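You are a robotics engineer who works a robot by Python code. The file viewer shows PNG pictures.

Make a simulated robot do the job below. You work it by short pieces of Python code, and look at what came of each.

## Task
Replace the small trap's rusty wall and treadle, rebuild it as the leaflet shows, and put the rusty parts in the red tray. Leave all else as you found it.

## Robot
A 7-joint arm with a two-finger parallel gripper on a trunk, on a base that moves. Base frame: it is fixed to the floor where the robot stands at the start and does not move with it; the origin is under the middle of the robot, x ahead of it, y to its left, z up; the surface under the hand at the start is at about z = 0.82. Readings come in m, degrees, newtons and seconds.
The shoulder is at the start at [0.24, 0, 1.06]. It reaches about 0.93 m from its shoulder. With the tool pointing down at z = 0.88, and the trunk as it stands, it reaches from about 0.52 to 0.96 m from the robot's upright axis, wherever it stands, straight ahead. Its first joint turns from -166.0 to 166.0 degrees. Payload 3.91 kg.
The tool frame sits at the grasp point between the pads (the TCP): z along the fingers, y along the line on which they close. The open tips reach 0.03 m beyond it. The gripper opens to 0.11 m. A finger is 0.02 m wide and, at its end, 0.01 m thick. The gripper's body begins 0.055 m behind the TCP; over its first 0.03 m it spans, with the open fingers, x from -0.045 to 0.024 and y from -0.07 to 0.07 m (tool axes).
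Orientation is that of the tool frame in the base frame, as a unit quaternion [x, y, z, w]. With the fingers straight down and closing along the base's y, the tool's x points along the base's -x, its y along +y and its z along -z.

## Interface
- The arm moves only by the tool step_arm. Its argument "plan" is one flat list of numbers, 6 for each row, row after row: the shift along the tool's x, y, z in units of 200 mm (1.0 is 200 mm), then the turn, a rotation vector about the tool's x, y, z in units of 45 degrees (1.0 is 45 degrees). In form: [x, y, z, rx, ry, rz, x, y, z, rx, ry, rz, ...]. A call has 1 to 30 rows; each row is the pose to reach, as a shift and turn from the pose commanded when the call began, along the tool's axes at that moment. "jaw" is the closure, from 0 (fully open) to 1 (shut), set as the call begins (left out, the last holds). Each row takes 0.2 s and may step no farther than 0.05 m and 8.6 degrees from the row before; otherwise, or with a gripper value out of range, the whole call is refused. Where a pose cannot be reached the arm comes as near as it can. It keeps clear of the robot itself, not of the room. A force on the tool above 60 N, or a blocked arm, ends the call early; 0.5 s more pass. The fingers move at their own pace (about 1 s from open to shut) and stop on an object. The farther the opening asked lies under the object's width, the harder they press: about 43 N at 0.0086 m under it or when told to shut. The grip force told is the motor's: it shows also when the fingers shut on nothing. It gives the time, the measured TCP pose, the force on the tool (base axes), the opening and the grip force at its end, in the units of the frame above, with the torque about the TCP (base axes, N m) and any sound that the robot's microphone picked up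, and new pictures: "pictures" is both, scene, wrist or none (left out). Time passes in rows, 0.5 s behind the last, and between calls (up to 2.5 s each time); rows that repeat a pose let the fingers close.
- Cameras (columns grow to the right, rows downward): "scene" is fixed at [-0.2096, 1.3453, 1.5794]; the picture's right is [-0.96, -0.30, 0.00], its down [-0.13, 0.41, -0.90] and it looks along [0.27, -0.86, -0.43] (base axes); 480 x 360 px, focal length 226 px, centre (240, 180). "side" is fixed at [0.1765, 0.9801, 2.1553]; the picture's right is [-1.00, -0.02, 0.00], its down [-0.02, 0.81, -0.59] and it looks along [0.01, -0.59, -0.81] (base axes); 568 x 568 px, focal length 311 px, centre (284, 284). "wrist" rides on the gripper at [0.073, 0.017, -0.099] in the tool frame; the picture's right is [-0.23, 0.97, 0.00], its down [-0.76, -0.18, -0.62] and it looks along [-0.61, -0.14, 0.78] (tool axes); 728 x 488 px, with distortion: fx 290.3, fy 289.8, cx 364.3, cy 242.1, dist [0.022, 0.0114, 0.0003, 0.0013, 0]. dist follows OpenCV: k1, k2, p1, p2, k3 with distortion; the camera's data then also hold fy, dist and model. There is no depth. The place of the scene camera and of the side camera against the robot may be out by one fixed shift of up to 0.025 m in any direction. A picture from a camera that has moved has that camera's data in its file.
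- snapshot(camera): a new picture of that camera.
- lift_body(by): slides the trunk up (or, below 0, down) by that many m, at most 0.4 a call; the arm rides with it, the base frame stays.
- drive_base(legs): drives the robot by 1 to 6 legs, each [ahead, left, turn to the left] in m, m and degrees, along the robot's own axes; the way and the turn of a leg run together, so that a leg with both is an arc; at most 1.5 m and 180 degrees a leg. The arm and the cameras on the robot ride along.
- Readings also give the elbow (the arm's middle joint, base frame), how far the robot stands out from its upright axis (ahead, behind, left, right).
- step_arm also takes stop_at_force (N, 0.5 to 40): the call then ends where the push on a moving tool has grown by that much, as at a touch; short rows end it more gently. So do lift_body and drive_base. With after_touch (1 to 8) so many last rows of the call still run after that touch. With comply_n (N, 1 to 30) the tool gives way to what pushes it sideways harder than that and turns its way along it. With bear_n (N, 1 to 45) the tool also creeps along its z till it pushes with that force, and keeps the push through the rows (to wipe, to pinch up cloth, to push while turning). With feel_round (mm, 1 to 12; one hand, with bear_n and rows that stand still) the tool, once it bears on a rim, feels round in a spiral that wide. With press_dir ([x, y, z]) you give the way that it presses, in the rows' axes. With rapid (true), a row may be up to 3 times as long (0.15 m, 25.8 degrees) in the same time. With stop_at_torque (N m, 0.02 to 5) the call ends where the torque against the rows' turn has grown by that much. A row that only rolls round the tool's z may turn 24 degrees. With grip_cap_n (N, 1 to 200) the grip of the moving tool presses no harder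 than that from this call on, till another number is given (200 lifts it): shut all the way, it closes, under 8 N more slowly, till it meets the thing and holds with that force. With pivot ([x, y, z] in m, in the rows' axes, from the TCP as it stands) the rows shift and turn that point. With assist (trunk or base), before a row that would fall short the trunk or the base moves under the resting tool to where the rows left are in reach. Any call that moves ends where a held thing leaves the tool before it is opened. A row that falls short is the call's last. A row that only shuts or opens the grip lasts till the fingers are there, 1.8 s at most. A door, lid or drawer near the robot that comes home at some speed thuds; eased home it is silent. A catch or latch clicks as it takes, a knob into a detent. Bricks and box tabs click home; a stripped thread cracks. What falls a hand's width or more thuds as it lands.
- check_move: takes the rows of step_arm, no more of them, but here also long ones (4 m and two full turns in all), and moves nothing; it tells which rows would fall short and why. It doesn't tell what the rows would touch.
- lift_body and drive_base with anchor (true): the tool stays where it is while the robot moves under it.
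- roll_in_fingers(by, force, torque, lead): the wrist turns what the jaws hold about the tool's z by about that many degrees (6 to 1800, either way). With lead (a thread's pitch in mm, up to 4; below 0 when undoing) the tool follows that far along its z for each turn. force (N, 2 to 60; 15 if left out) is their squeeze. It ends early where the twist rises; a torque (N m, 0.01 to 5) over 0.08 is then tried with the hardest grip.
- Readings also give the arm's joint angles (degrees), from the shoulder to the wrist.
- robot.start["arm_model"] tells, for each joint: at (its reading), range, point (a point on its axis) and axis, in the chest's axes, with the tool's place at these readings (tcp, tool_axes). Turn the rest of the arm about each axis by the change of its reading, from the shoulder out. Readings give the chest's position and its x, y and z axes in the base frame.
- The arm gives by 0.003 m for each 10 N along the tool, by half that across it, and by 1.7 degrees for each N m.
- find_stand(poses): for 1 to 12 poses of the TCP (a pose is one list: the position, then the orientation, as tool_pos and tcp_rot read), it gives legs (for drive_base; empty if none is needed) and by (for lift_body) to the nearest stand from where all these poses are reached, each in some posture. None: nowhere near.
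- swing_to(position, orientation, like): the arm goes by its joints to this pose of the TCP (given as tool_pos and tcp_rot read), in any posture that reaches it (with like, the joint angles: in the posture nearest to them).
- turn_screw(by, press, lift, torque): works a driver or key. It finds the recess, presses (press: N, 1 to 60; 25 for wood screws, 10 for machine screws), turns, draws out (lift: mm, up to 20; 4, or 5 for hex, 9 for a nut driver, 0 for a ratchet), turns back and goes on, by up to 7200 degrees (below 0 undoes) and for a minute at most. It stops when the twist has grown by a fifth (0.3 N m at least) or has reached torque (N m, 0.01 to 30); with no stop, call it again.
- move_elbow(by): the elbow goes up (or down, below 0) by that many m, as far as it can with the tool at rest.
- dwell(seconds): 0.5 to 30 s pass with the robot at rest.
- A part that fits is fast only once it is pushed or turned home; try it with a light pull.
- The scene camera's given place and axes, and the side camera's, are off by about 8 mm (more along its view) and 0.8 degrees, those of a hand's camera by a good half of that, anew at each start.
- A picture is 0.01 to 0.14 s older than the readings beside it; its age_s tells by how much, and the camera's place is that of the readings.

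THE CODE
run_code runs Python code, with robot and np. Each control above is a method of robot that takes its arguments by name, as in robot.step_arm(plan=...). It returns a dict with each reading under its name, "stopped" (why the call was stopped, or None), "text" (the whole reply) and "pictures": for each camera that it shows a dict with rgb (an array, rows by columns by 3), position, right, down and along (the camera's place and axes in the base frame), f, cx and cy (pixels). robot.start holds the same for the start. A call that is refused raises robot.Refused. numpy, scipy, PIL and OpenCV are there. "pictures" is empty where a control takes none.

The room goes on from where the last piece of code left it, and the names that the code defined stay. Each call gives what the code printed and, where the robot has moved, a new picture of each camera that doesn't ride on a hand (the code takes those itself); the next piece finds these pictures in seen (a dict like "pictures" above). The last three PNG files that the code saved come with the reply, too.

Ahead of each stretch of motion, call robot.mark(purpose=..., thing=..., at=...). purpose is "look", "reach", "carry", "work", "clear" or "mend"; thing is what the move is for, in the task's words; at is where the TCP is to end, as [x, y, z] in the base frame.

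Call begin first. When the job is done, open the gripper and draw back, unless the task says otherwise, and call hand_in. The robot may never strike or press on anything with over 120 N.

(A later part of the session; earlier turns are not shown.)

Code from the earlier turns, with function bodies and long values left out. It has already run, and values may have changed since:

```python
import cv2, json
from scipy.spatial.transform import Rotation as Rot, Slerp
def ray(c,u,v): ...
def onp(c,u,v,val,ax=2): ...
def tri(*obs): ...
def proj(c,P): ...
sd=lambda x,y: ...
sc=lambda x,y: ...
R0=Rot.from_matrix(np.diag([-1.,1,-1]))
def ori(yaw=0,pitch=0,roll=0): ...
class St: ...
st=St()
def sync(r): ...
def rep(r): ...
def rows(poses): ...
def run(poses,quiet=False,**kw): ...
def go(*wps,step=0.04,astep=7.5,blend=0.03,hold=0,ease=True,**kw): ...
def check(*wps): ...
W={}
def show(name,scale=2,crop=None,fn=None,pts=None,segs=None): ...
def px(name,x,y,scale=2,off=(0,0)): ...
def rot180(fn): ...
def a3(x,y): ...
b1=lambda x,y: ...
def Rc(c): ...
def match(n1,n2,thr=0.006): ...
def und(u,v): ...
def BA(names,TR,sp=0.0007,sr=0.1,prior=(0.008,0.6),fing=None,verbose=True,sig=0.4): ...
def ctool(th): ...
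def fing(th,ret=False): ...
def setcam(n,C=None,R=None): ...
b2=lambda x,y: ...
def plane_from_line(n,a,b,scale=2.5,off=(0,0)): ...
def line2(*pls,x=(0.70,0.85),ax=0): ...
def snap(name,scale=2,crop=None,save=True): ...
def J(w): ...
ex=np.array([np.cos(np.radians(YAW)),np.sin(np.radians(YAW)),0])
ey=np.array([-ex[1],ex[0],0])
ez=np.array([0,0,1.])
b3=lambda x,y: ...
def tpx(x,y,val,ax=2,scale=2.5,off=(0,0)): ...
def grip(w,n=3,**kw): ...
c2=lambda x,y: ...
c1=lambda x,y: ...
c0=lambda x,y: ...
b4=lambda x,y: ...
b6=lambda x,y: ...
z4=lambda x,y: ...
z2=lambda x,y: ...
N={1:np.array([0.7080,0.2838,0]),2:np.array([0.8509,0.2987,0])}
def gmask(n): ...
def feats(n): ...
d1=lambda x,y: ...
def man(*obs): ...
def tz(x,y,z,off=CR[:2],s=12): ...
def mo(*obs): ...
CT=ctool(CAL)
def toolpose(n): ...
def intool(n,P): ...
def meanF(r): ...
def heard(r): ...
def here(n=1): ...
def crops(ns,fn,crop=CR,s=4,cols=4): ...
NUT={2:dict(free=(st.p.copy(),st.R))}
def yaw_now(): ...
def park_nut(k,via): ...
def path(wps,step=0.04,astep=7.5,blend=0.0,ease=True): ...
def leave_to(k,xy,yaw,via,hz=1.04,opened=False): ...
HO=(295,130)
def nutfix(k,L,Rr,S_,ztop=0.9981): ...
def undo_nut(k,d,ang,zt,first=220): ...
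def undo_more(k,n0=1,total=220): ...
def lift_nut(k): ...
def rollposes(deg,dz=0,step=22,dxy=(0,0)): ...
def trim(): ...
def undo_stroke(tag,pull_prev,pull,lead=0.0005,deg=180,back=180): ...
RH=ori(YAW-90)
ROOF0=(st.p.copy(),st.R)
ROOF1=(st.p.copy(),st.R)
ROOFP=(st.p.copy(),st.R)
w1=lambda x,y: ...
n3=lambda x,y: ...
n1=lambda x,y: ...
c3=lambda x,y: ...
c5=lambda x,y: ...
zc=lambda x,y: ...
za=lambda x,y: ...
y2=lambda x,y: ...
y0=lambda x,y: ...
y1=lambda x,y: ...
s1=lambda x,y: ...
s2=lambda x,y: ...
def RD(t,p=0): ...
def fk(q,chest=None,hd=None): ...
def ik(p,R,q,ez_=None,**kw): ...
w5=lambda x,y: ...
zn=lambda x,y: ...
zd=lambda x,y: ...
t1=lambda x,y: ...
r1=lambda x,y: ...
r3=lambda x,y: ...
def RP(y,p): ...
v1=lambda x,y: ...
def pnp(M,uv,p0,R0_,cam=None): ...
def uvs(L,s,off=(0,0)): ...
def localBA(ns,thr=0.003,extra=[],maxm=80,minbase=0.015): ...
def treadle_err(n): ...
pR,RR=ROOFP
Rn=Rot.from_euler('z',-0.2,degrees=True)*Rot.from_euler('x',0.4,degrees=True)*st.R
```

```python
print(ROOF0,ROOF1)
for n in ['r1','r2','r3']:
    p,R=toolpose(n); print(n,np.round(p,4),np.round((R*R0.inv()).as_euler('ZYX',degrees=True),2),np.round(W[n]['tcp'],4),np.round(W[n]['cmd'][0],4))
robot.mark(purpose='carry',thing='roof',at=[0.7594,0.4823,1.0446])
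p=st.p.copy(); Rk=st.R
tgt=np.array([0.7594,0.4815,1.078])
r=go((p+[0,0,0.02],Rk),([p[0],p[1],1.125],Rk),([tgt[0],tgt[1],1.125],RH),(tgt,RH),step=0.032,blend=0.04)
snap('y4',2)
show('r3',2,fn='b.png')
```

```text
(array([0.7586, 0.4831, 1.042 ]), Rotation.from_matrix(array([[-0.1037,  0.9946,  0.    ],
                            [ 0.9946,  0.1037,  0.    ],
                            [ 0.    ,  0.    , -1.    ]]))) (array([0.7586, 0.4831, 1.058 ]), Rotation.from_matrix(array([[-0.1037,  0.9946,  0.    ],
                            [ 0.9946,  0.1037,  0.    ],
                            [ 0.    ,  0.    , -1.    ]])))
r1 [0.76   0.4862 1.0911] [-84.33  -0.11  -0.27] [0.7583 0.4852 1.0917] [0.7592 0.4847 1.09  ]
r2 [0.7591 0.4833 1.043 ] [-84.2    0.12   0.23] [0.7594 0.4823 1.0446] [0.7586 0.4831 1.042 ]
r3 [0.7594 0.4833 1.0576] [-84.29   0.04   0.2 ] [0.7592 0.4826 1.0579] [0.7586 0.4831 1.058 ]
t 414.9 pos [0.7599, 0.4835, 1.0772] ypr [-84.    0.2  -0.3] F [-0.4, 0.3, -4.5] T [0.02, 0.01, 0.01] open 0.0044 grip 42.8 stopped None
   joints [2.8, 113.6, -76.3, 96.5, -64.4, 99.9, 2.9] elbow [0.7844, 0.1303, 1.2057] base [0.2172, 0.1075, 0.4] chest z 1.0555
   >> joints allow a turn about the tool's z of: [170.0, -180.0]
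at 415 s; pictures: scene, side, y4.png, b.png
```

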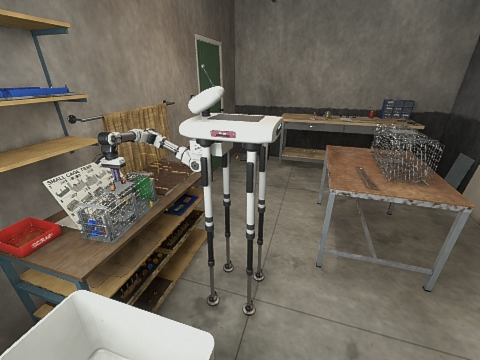

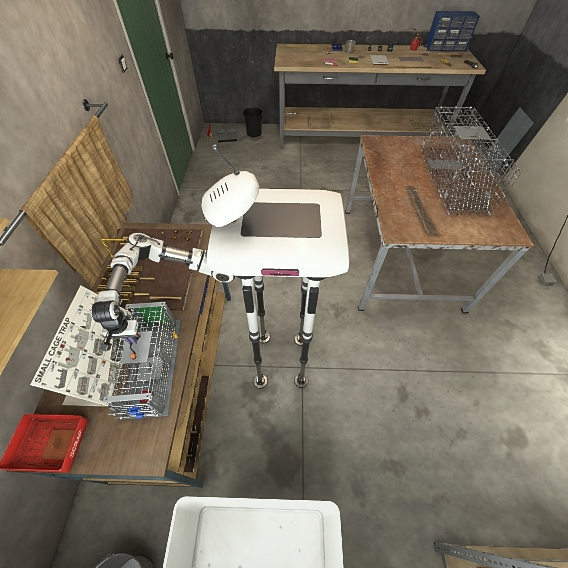

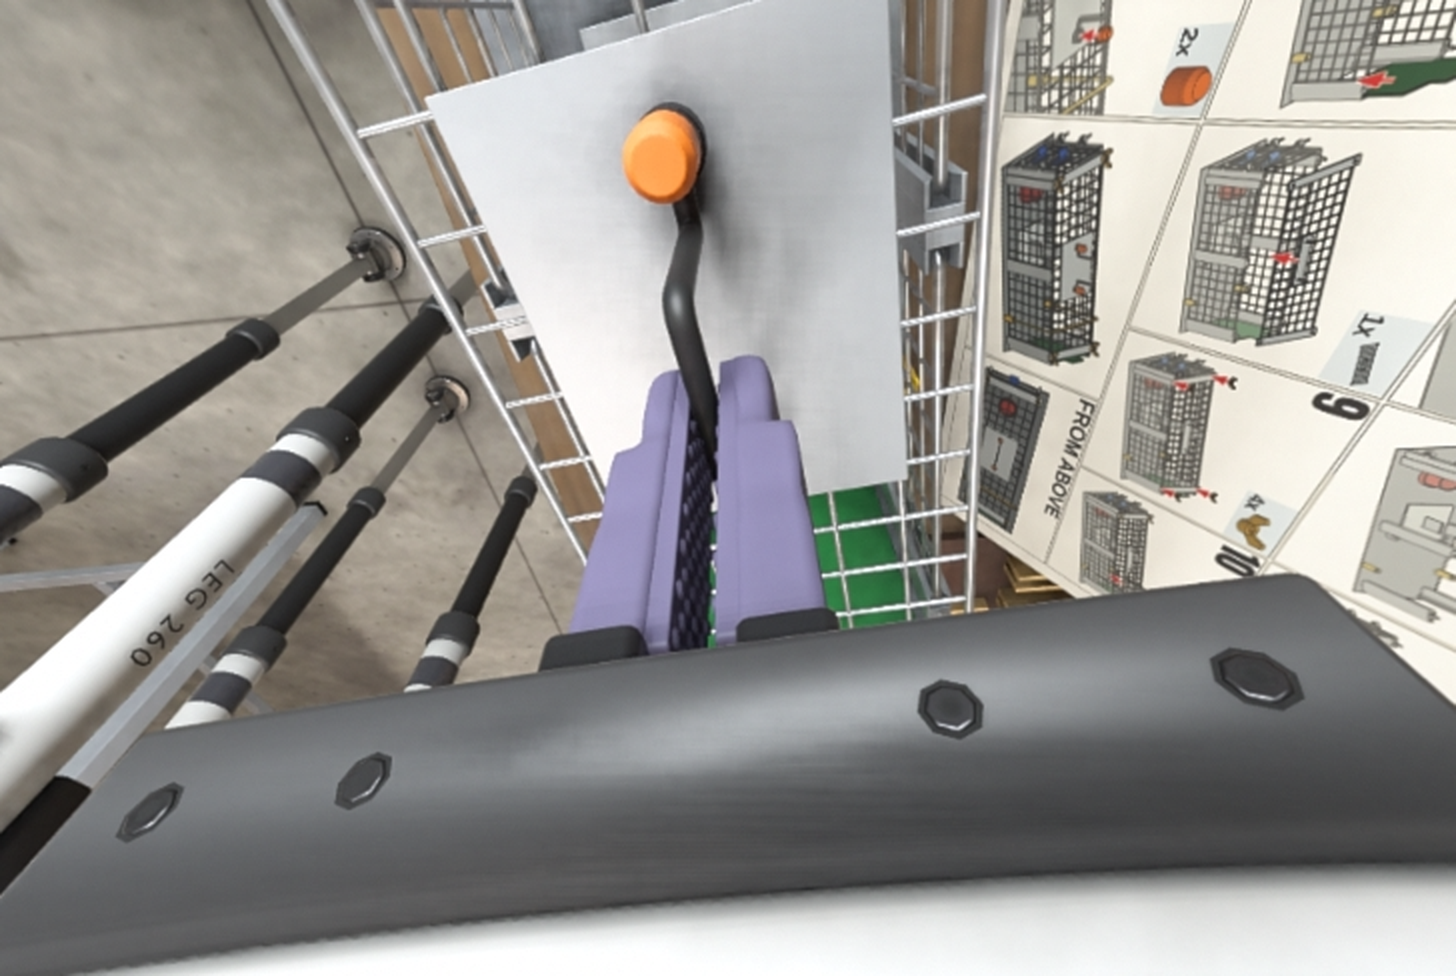

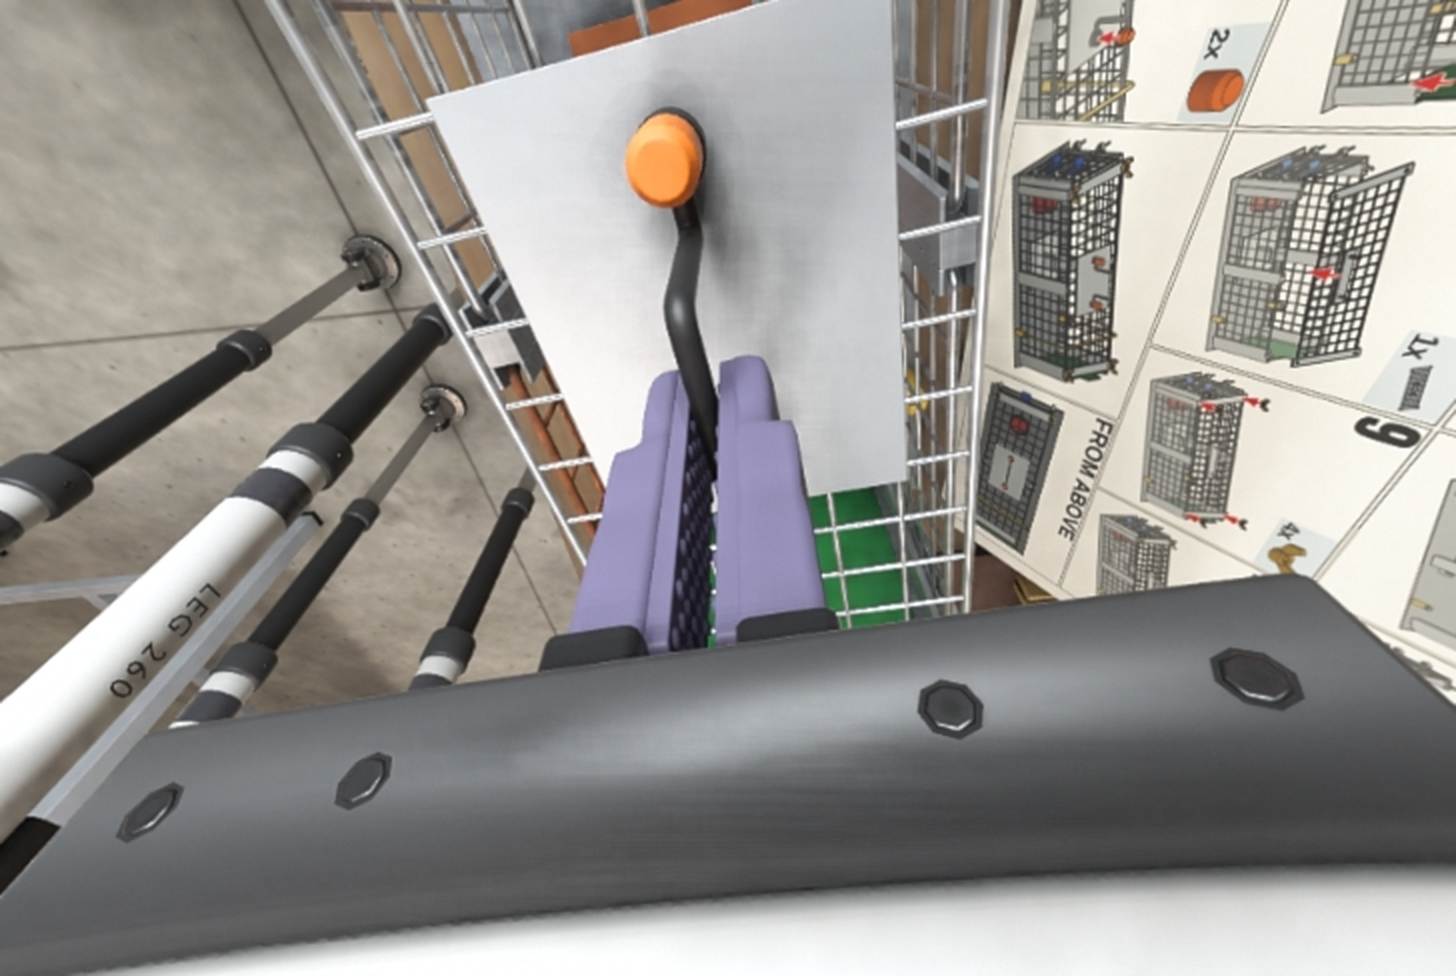

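```python
def lk(a,b,pts,win=11):
    ga=cv2.cvtColor(W[a]['rgb'],cv2.COLOR_RGB2GRAY); gb=cv2.cvtColor(W[b]['rgb'],cv2.COLOR_RGB2GRAY)
    out=[]
    S=6
    A=cv2.resize(ga,None,fx=S,fy=S,interpolation=cv2.INTER_CUBIC); B=cv2.resize(gb,None,fx=S,fy=S,interpolation=cv2.INTER_CUBIC)
    h=win*S//2; m=5*S
    for x,y in pts:
        X=int(round((x+.5)*S-.5)); Y=int(round((y+.5)*S-.5))
        T=A[Y-h:Y+h+1,X-h:X+h+1]; I=B[Y-h-m:Y+h+m+1,X-h-m:X+h+m+1]
        s=cv2.matchTemplate(I,T,cv2.TM_CCOEFF_NORMED); _,v,_,l=cv2.minMaxLoc(s)
        out.append(((l[0]-m)/S,(l[1]-m)/S,v))
    return np.array(out)
RP=np.array([(428,100),(358,136),(420,246),(467,335),(507,408),(540,469),(570,521),(986,103),(979,219),(975,314),(971,392),(968,456),(966,510),(964,558),(905,481),(904,565),(838,573),(833,527),(903,517),(848,613),(905,607)])/2-0.25
d=lk('r3','y4',RP,win=9); print(np.round(np.c_[RP*2,d],2))
localBA(['r1','r2','r3','y4'])
for n in ['r1','r2','r3','y4']:
    p,R=toolpose(n); print(n,np.round(p,4),np.round((R*R0.inv()).as_euler('ZYX',degrees=True),2),np.round(W[n]['tcp'],4),np.round(W[n]['cmd'][0],4))
```

```text
[[427.5   99.5   -0.5   -1.     0.97]
 [357.5  135.5    0.5   -0.83   0.98]
 [419.5  245.5    0.17  -0.83   0.98]
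 [466.5  334.5    0.17  -1.     0.9 ]
 [506.5  407.5    0.17  -0.83   0.98]
 [539.5  468.5    0.17  -0.67   0.95]
 [569.5  520.5    0.17  -0.5    0.97]
 [985.5  102.5   -0.67  -2.33   0.99]
 [978.5  218.5   -0.17  -2.     0.97]
 [974.5  313.5    0.17  -1.67   0.83]
 [970.5  391.5    0.5   -1.     0.89]
 [967.5  455.5    0.5   -0.83   0.87]
 [965.5  509.5    0.83  -0.17   0.8 ]
 [963.5  557.5    1.    -0.17   0.99]
 [904.5  480.5    0.33  -0.67   0.9 ]
 [903.5  564.5    0.83   0.     0.99]
 [837.5  572.5    0.5    0.     0.98]
 [832.5  526.5    0.5   -0.33   0.95]
 [902.5  516.5    0.67  -0.33   0.95]
 [847.5  612.5    0.83   0.17   0.97]
 [904.5  606.5    1.     0.17   0.98]]
r2 80; r3 80; 
median 0.06371536560167912
r1 [ 0.  -0.3  0.1] [0.1  0.03 0.06] | r2 [0.2 0.1 0.2] [-0.07  0.05 -0.01] | r3 [ 0.   1.  -0.4] [-0.12 -0.04 -0.05] | y4 [-0.2 -0.8  0.1] [ 0.06 -0.03 -0.01] | 
r1 [0.7598 0.4845 1.0905] [-84.28   0.11  -0.31] [0.7583 0.4852 1.0917] [0.7592 0.4847 1.09  ]
r2 [0.7591 0.4826 1.0435] [-84.07   0.12   0.06] [0.7594 0.4823 1.0446] [0.7586 0.4831 1.042 ]
r3 [0.7596 0.4828 1.0579] [-84.22   0.01   0.09] [0.7592 0.4826 1.0579] [0.7586 0.4831 1.058 ]
y4 [0.7591 0.4821 1.0776] [-83.83  -0.08  -0.24] [0.7599 0.4835 1.0772] [0.7594 0.4815 1.078 ]
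at 415 s; pictures: none, as the robot has not moved
```

```python
from scipy.optimize import least_squares
def roof_in_tool(ref,n):
    d=lk(ref,n,RP,win=9); ok=d[:,2]>0.88
    X=np.array([onp(CT,x,y,0.0655,2) for x,y in RP])
    def res(t):
        Y=Rot.from_rotvec(t[3:]).apply(X-[0,0,0.012])+[0,0,0.012]+t[:3]
        return np.r_[((proj(CT,Y)-RP-d[:,:2])[ok]).ravel()/0.2,t[:3]/0.003,t[3:]/0.02]
    s=least_squares(res,np.zeros(6),loss='soft_l1'); 
    print(ref,n,'shift mm',np.round(s.x[:3]*1000,2),'rot',np.round(np.degrees(s.x[3:]),2),'rms',np.round(np.sqrt(np.mean(s.fun[:-6]**2))*0.2,2))
    return s.x
p2,R2=toolpose('r2')
HT=np.array([R2.inv().apply(np.array([*N[k][:2],0.979])-p2) for k in (1,2,3,4)])
def holes(n):
    t=roof_in_tool('r2',n); p,R=toolpose(n)
    Y=Rot.from_rotvec(t[3:]).apply(HT-[0,0,0.012])+[0,0,0.012]+t[:3]
    Hh=p+R.apply(Y); D=Hh-np.array([[*N[k][:2],0.979] for k in (1,2,3,4)])
    print(np.round(np.c_[D@ex,D@ey,D[:,2]]*1000,1)); return Hh
for n in ['r3','y4']: holes(n)
```

```text
r2 r3 shift mm [ 0.02 -0.52  0.27] rot [-0.56  0.05 -0.03] rms 0.06
[[ 0.1  0.2 13.6]
 [ 0.1 -0.1 15.1]
 [ 1.  -0.1 14.7]
 [ 1.   0.2 13.3]]
r2 y4 shift mm [ 1.01 -0.71  0.58] rot [-0.78 -0.42 -0.27] rms 0.11
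[[ 1.4 -0.7 35. ]
 [ 1.4  0.6 36.2]
 [-2.   0.6 32. ]
 [-2.  -0.7 30.8]]
at 415 s; pictures: none, as the robot has not moved
```

```python
NS=np.array([[*N[k][:2],0.979] for k in (1,2,3,4)])
def corr(n,dz):
    Hh=holes(n); T=NS+[0,0,dz]
    dR,_=Rot.align_vectors(T-T.mean(0),Hh-Hh.mean(0))
    p,R=toolpose(n); pn=T.mean(0)+dR.apply(p-Hh.mean(0))
    print('move',np.round((pn-p)*1000,1),np.round(np.degrees(dR.as_rotvec()),2))
    return st.p+pn-p,dR*st.R
pn,Rn=corr('y4',0.0165)
r=go((pn,Rn),step=0.006)
snap('y5',2,save=False)
localBA(['r1','r2','r3','y4','y5'],minbase=0.012)
holes('y5');
```

```text
r2 y4 shift mm [ 1.01 -0.71  0.58] rot [-0.78 -0.42 -0.27] rms 0.11
[[ 1.4 -0.7 35. ]
 [ 1.4  0.6 36.2]
 [-2.   0.6 32. ]
 [-2.  -0.7 30.8]]
move [  0.9  -0.6 -17. ] [ 0.57  0.55 -0.51]
t 416.2 pos [0.7601, 0.4816, 1.0612] ypr [-84.3  -0.8  -0.4] F [0.1, 0.8, -4.6] T [-0.04, 0.0, 0.01] open 0.0044 grip 43.0 stopped None
   joints [3.8, 112.1, -77.1, 98.5, -65.5, 97.7, 3.8] elbow [0.788, 0.1242, 1.2004] base [0.2172, 0.1075, 0.4] chest z 1.0555
   >> joints allow a turn about the tool's z of: [170.0, -180.0]
r1 80; r2 80; y4 80; 
median 0.06487446020395322
r1 [ 0.5 -0.4  0.5] [0.16 0.13 0.06] | r2 [0.5 0.2 0.6] [-0.05  0.13 -0.04] | r3 [ 0.4  0.8 -0.3] [-0.05  0.03 -0.02] | y4 [ 0.1 -0.7 -0.3] [ 0.06  0.   -0.02] | y5 [-1.5  0.2 -0.4] [-0.15 -0.3   0.02] | 
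r2 y5 shift mm [ 1.02 -0.73  0.66] rot [-0.82 -0.43 -0.27] rms 0.11
[[ 0.3  1.1 14.3]
 [ 0.3  0.8 15.7]
 [ 1.   0.8 16.1]
 [ 1.   1.1 14.7]]
at 416 s; pictures: scene, side
```

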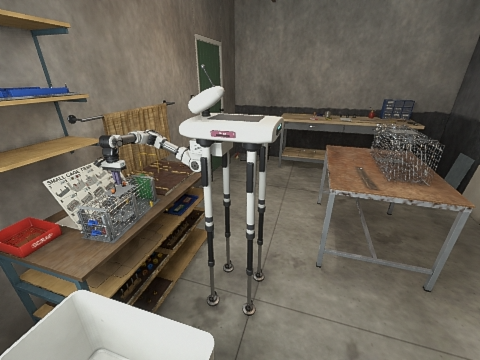

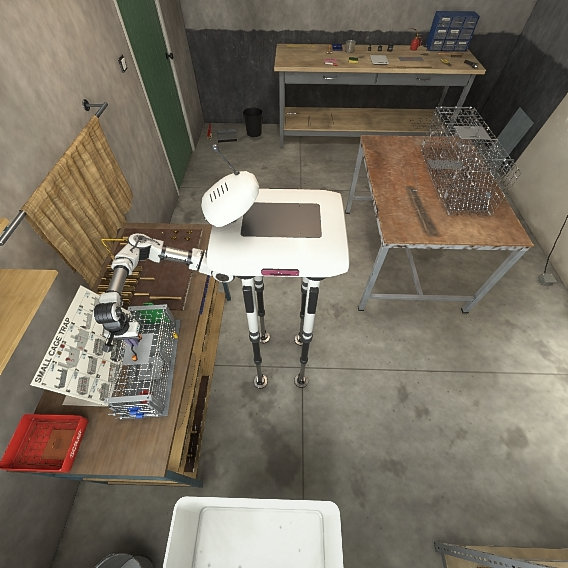

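```python
pn=st.p-ex*0.0005-ey*0.0008
r=go((pn+[0,0,-0.003],st.R),(pn+[0,0,-0.020],st.R),step=0.003,blend=0.001,ease=False,stop_at_force=7)
snap('y6',2)
localBA(['r1','r2','r3','y4','y5','y6'],minbase=0.012)
holes('y6');
```

```text
t 417.9 pos [0.761, 0.481, 1.0437] ypr [-84.3  -0.8  -0.4] F [0.2, 0.8, 2.5] T [-0.08, 0.0, 0.03] open 0.0044 grip 43.8 stopped None
   joints [4.1, 111.0, -78.3, 100.1, -66.7, 96.3, 4.1] elbow [0.7887, 0.12, 1.1937] base [0.2172, 0.1075, 0.4] chest z 1.0557
   >> joints allow a turn about the tool's z of: [170.0, -180.0]
r1 80; r3 80; y4 80; y5 80; 
median 0.05946501283769806
r1 [ 0.5 -0.5  0.6] [0.17 0.14 0.09] | r2 [0.6 0.2 0.7] [-0.03  0.15 -0.05] | r3 [ 0.4  0.7 -0.1] [-0.02  0.07 -0.01] | y4 [ 0.  -0.7 -0.5] [ 0.05 -0.02 -0.02] | y5 [-1.4  0.2 -0.7] [-0.13 -0.26  0.01] | y6 [-0.1  0.  -0.1] [-0.06 -0.08 -0.03] | 
r2 y6 shift mm [ 0.78 -0.68  0.3 ] rot [-0.56 -0.59 -0.28] rms 0.11
[[ 0.9 -0.7  0.2]
 [ 0.9 -0.7  0.5]
 [ 1.2 -0.7  0.6]
 [ 1.2 -0.7  0.3]]
at 418 s; pictures: scene, side, y6.png
```

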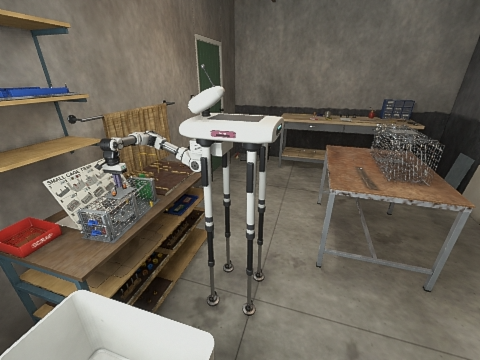

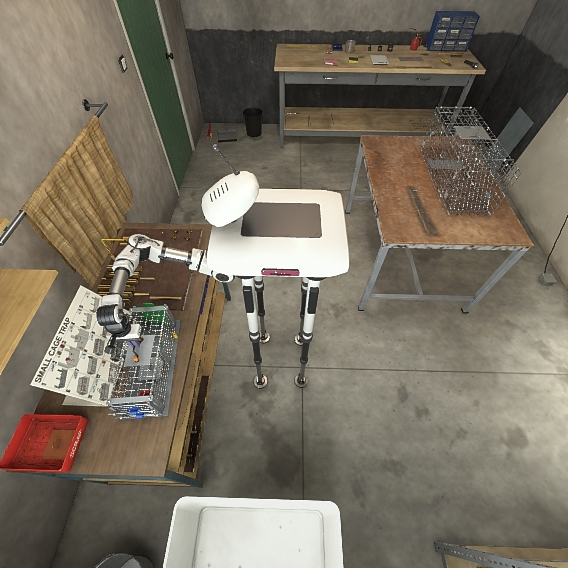

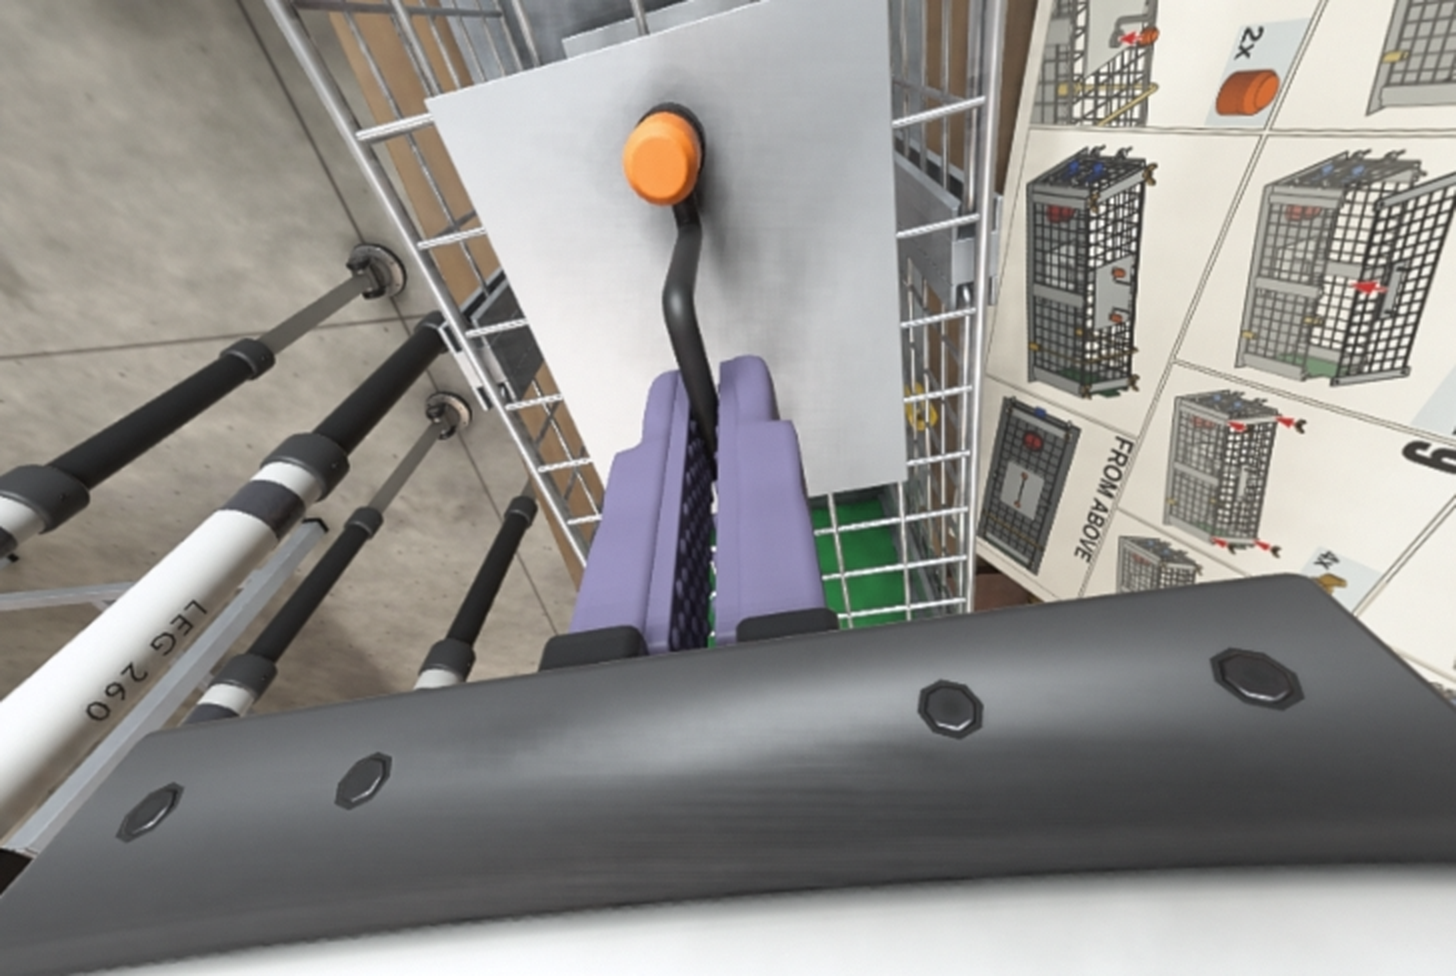

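```python
for k in NUT:
    print(k,{a:(b if not isinstance(b,tuple) else (np.round(b[0],4),np.round((b[1]*R0.inv()).as_euler('ZYX',degrees=True),1)) if isinstance(b[1],Rot) else b) for a,b in NUT[k].items()})
print([k for k in W if k.startswith('n')])
```

```text
2 {'free': (array([0.8507, 0.3   , 1.022 ]), array([6., 0., 0.])), 'park': (array([ 0.8413, -0.3252,  0.8675]), array([-89.9,   0.1,  -0.1]))}
1 {'free': (array([0.708 , 0.2834, 1.0233]), array([46.,  0.,  0.])), 'park': (array([ 0.7594, -0.3245,  0.8675]), array([-89.8,   0.1,  -0.1]))}
3 {'free': (array([0.81  , 0.6878, 1.0224]), array([46.,  0.,  0.])), 'park': (array([ 0.8398, -0.2728,  0.8693]), array([-90.1,   0. ,   0.2]))}
4 {'free': (array([0.6669, 0.6713, 1.0222]), array([46.,  0.,  0.])), 'park': (array([ 0.7602, -0.2707,  0.869 ]), array([-90. ,  -0.2,  -0.2]))}
['n2up', 'n2park', 'n1h', 'n1up', 'n1park', 'n3h', 'n3up', 'n3park', 'n4h', 'n4up', 'n4park']
at 418 s; pictures: none, as the robot has not moved
```

```python
crops(['n1park','n2park','n3park','n4park','n1up','n2up','n3up','n4up'],'a.png',crop=(290,140,420,245),s=3,cols=4)
show('n4park',2,fn='b.png'); show('n1up',2,fn='c.png')
print([k for k in W if k.startswith('u')])
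for n in ['n1up','n2up','n3up','n4up','n1park','n2park','n3park','n4park']:
    p,R=toolpose(n); print(n,np.round(p,4),np.round((R*R0.inv()).as_euler('ZYX',degrees=True),2),np.round(W[n]['tcp'],4),np.round(W[n]['cmd'][0],4))
print(HO)
```

```text
['u2_1', 'u2_1b', 'u2_2', 'u2_3', 'u2_4', 'u2_5', 'u2_6', 'u2_7', 'u2_8', 'u1_g', 'u1_1', 'u1_2', 'u1_3', 'u1_4', 'u1_5', 'u1_6', 'u1_7', 'u3_g', 'u3_1', 'u3_2', 'u3_3', 'u3_4', 'u3_5', 'u3_6', 'u3_7', 'u4_g', 'u4_1', 'u4_2', 'u4_3', 'u4_4', 'u4_5', 'u4_6', 'u4_7']
n1up [0.7052 0.2829 1.0365] [45.83 -0.15  0.24] [0.7074 0.2833 1.0365] [0.708  0.2834 1.0353]
n2up [0.8492 0.2999 1.0372] [6.2  0.18 0.12] [0.8504 0.2995 1.038 ] [0.8507 0.3    1.038 ]
n3up [0.8106 0.6864 1.0375] [45.89 -0.21 -0.27] [0.8114 0.6871 1.0373] [0.81   0.6878 1.0344]
n4up [0.6668 0.6712 1.0351] [46.03  0.12  0.13] [0.6674 0.6724 1.0352] [0.6669 0.6713 1.0342]
n1park [ 0.7597 -0.3245  0.8697] [-90.1    0.11   0.01] [ 0.7594 -0.3245  0.8675] [ 0.7594 -0.3245  0.8675]
n2park [ 0.8414 -0.3249  0.8678] [-89.85   0.2   -0.23] [ 0.8413 -0.3252  0.8675] [ 0.8413 -0.3252  0.8675]
n3park [ 0.8411 -0.2733  0.8696] [-90.12  -0.04   0.13] [ 0.8398 -0.2728  0.8693] [ 0.8398 -0.2728  0.8693]
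n4park [ 0.7605 -0.2705  0.867 ] [-89.86  -0.1   -0.29] [ 0.7602 -0.2707  0.869 ] [ 0.7602 -0.2707  0.869 ]
(295, 130)
at 418 s; pictures: a.png, b.png, c.png
```

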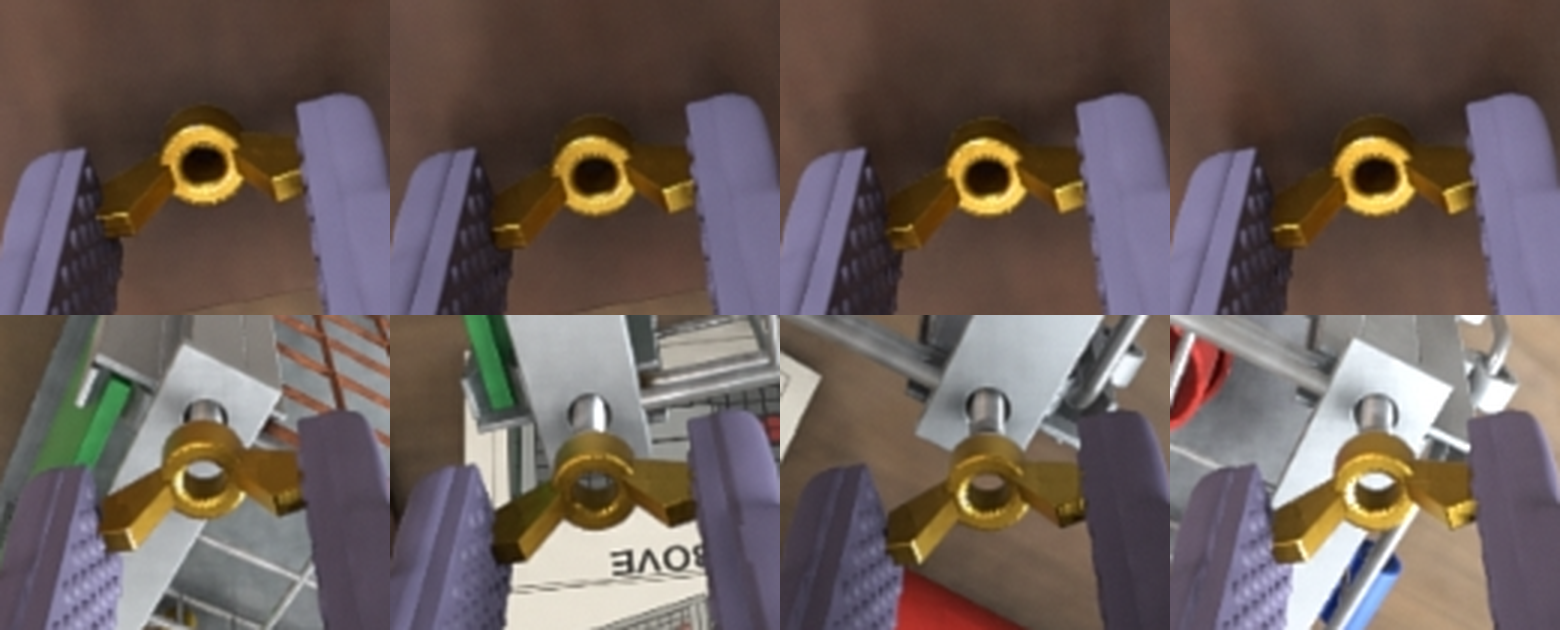

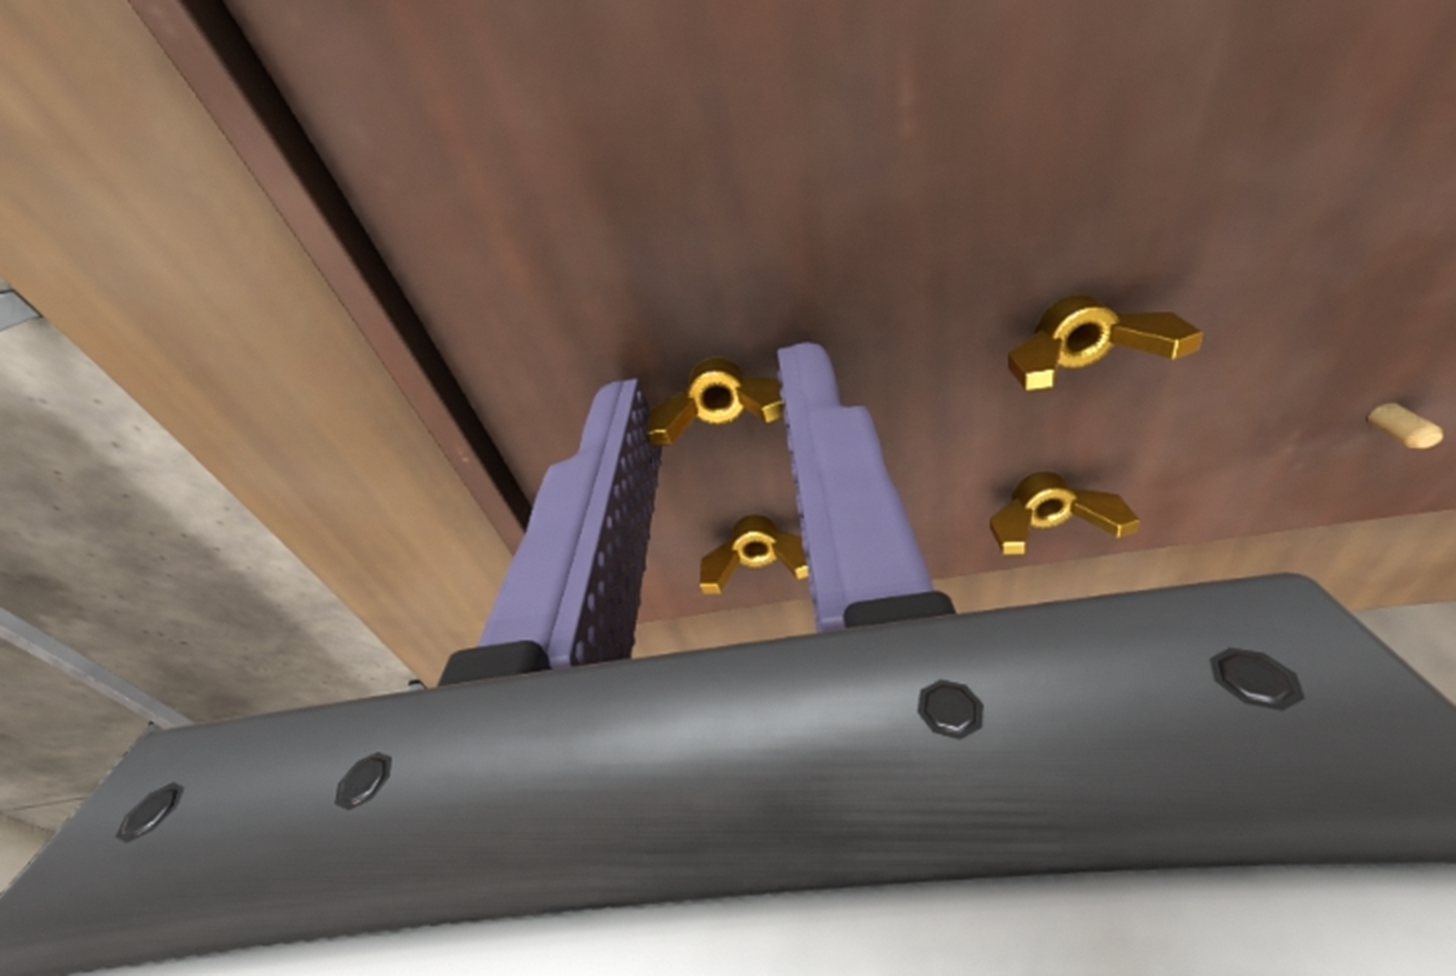

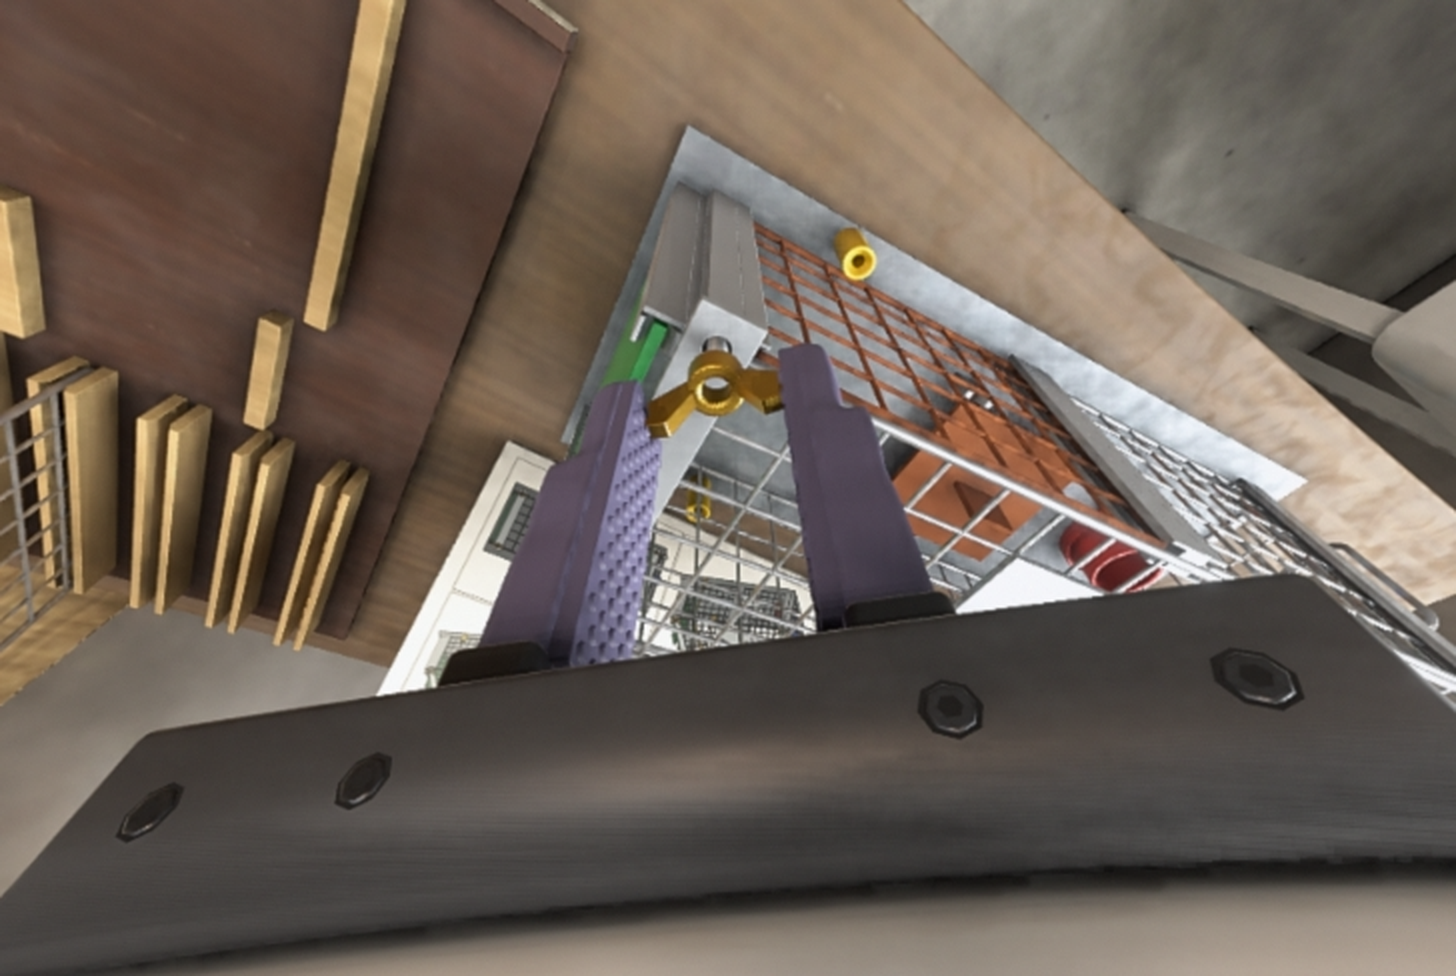

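```python
robot.mark(purpose='clear',thing='roof',at=[0.76,0.48,1.10])
grip(0.046,1,quiet=True)
def to_spot(k,via):
    pk,Rk=NUT[k]['park']; 
    robot.mark(purpose='reach',thing='wing nut',at=[float(pk[0]),float(pk[1]),0.868])
    t=np.array([pk[0],pk[1],0.])
    r=go(*via,(t+[0,0.03,0.95],ori(-90)),(t+ez*0.915,ori(-90)),(t+ez*0.892,ori(-90)),blend=0.05,step=0.045,astep=8)
    snap(f'g{k}h',save=False); show(f'g{k}h',10,(295,130,420,225),'f1.png'); return r
p=st.p.copy()
to_spot(4,[(p+ez*0.065,None),([0.76,0.22,1.09],ori(-87))]);
```

```text
t 424.4 pos [0.7645, -0.2679, 0.8909] ypr [-90.1  -0.1  -0.2] F [0.2, -0.1, 0.3] T [-0.01, 0.02, 0.01] open 0.0461 grip 0.0 stopped None
   joints [103.9, 90.8, -84.8, 105.7, -87.7, 94.8, -87.8] elbow [0.4035, -0.2465, 1.0637] base [0.2172, 0.1075, 0.4] chest z 1.0566
   >> joints allow a turn about the tool's z of: [260.0, -80.0]
at 424 s; pictures: scene, side, f1.png
```

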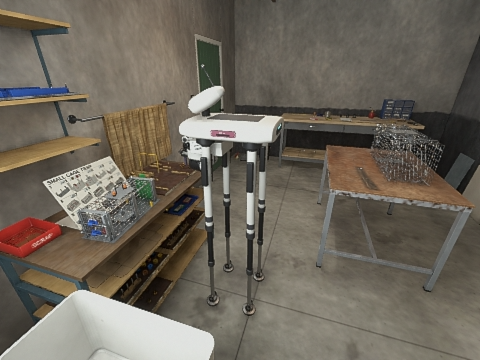

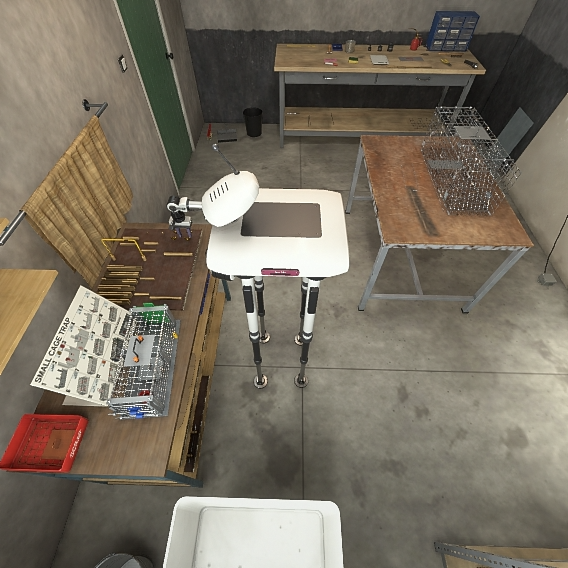

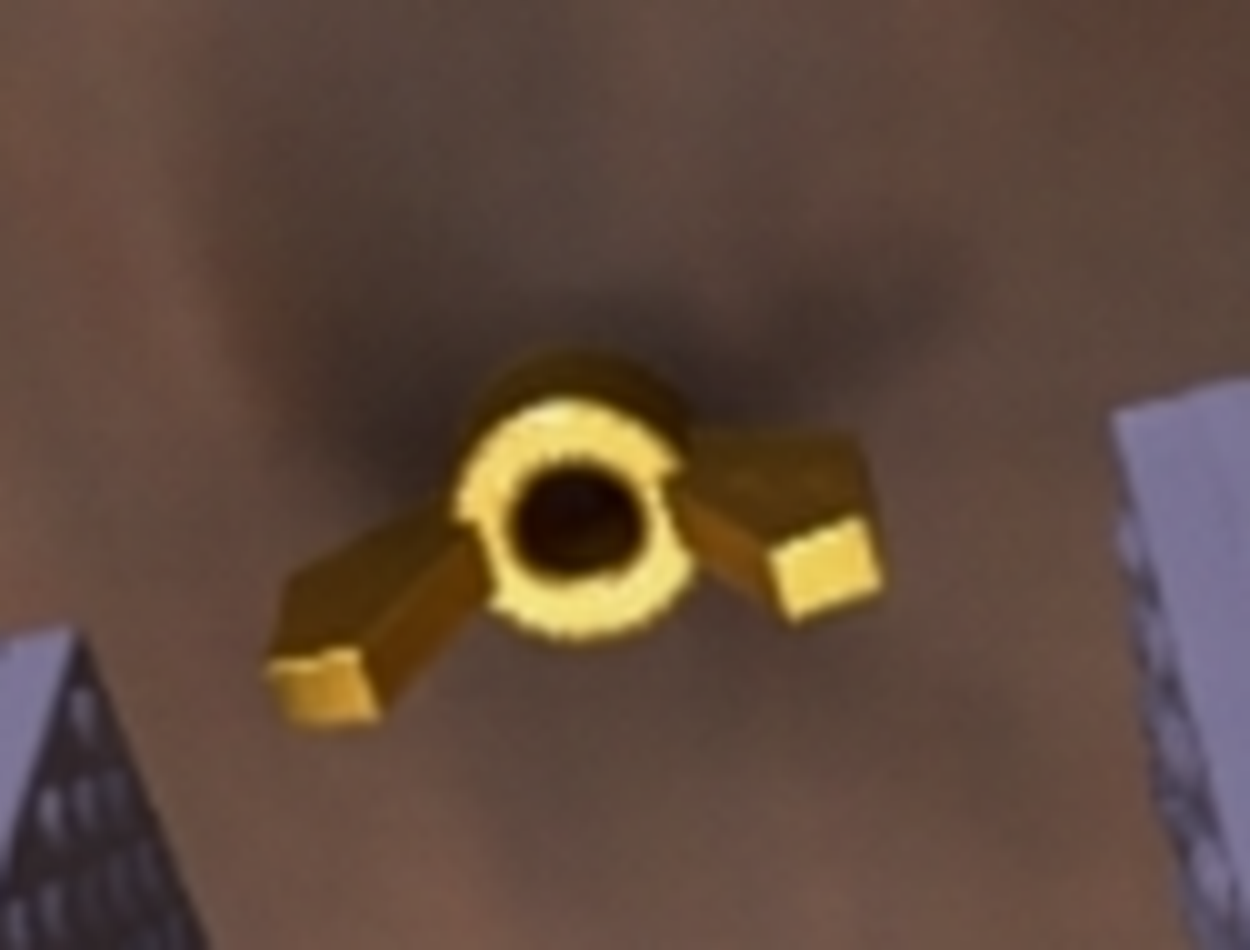

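```python
localBA(['n3park','n4park','g4h'])
for n in ['n4park','g4h']:
    p,R=toolpose(n); print(n,np.round(p,4),np.round((R*R0.inv()).as_euler('ZYX',degrees=True),2),np.round(W[n]['tcp'],4))
for zt in (0.890,0.891,0.892):
    a,b=tz(322,688,zt-0.849,HO,10),tz(826,570,zt-0.849,HO,10); s=tz(578,520,zt-0.839,HO,10)
    print(zt,(a+b)/2,np.linalg.norm(a-b),np.degrees(np.arctan2((a-b)[0],(b-a)[1])),s)
show('n4park',10,(295,150,420,245),'f1.png')
```

```text
n3park 6; n4park 31; 
median 0.10566742019056277
n3park [-0.1  0.6 -0.9] [-0.04 -0.17 -0.18] | n4park [-0.2 -0.4  0.4] [-0.    0.01 -0.  ] | g4h [ 0.3 -0.1  0.5] [0.03 0.09 0.14] | 
n4park [ 0.7603 -0.271   0.8674] [-89.86  -0.1   -0.3 ] [ 0.7602 -0.2707  0.869 ]
g4h [ 0.7645 -0.2691  0.8907] [-90.03   0.18  -0.16] [ 0.7645 -0.2679  0.8909]
0.89 [-0.0027 -0.0041  0.041 ] 0.026568222995627847 -1.920495726856846 [-0.0017 -0.0037  0.051 ]
0.891 [-0.0032 -0.0043  0.042 ] 0.026771714139158184 -1.920495726856857 [-0.0022 -0.0039  0.052 ]
0.892 [-0.0037 -0.0044  0.043 ] 0.026975205282688527 -1.9204957268568668 [-0.0027 -0.004   0.053 ]
at 424 s; pictures: f1.png
```

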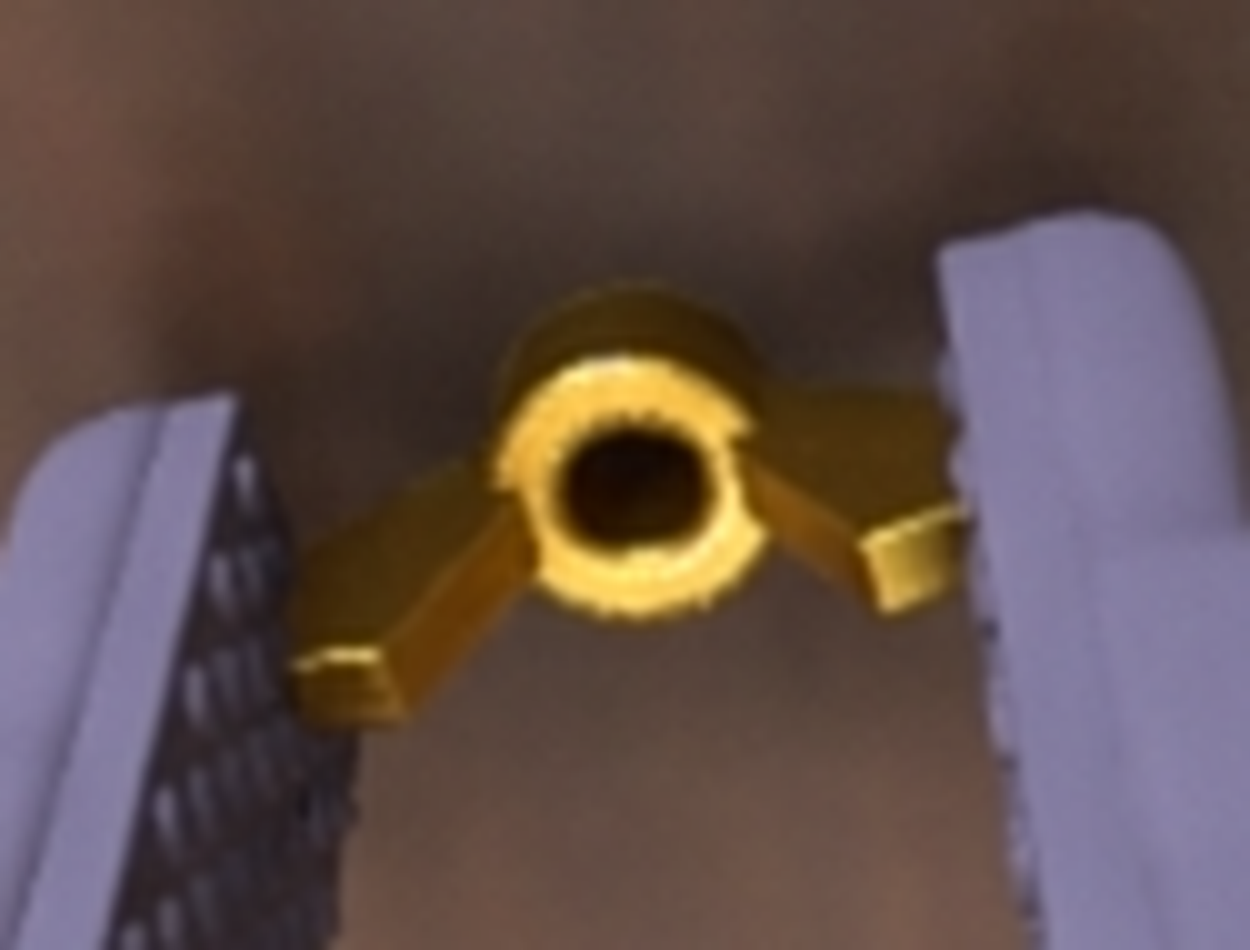

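```python
O2=(295,150)
a,b=tz(347,688,0.018,O2,10),tz(918,560,0.018,O2,10); print((a+b)/2,np.linalg.norm(a-b),np.degrees(np.arctan2((a-b)[0],(b-a)[1])))
for z in (0.027,0.028,0.029,0.030): print(tz(632,486,z,O2,10))
def pick(k,L,Rr,S_):
    n=f'g{k}h'; zt=0.5*(toolpose(n)[0][2]+W[n]['tcp'][2])
    a,b=tz(*L,zt-0.8494,HO,10),tz(*Rr,zt-0.8494,HO,10); s=tz(*S_,zt-0.8386,HO,10)
    ang=np.degrees(np.arctan2((a-b)[0],(b-a)[1])); d=((a+b)/2+s)/2; d[2]=0
    print('zt',zt,'wings',(a+b)/2,'ring',s,'span',np.linalg.norm(a-b),'ang',ang)
    p=st.p+st.R.apply(d); p[2]=st.p[2]+(0.8674-zt); R=st.R*Rot.from_euler('z',(ang+1.5) if abs(ang+1.5)>2 else 0,degrees=True)
    go((p+ez*0.010,R),(p,R),step=0.012,blend=0.005,quiet=True)
    r=run(here(3),jaw=1.0); snap(f'g{k}',save=False); show(f'g{k}',10,(295,150,420,245),'f1.png')
pick(4,(322,688),(826,570),(578,520))
```

```text
[-0.0003 -0.0002  0.018 ] 0.025972624000367567 -2.0253427649937064
[0.0013 0.0003 0.027 ]
[0.0008 0.0001 0.028 ]
[ 0.0002 -0.      0.029 ]
[-0.0003 -0.0002  0.03  ]
zt 0.8907804306396288 wings [-0.0029 -0.0042  0.0414] ring [-0.0023 -0.0039  0.0522] span 0.02664563726151986 ang -1.9204957268568381
t 426.8 pos [0.7579, -0.2712, 0.8686] ypr [-90.2   0.   -0.2] F [-0.9, 0.7, -0.7] T [0.01, -0.02, -0.02] open 0.0305 grip 43.0 stopped None
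   joints [104.9, 89.3, -87.0, 106.3, -89.8, 93.1, -88.3] elbow [0.3999, -0.2454, 1.0528] base [0.2172, 0.1075, 0.4] chest z 1.0566
   >> mean force: [0.16, -0.26, 0.08]
   >> joints allow a turn about the tool's z of: [260.0, -80.0]
at 427 s; pictures: scene, side, f1.png
```

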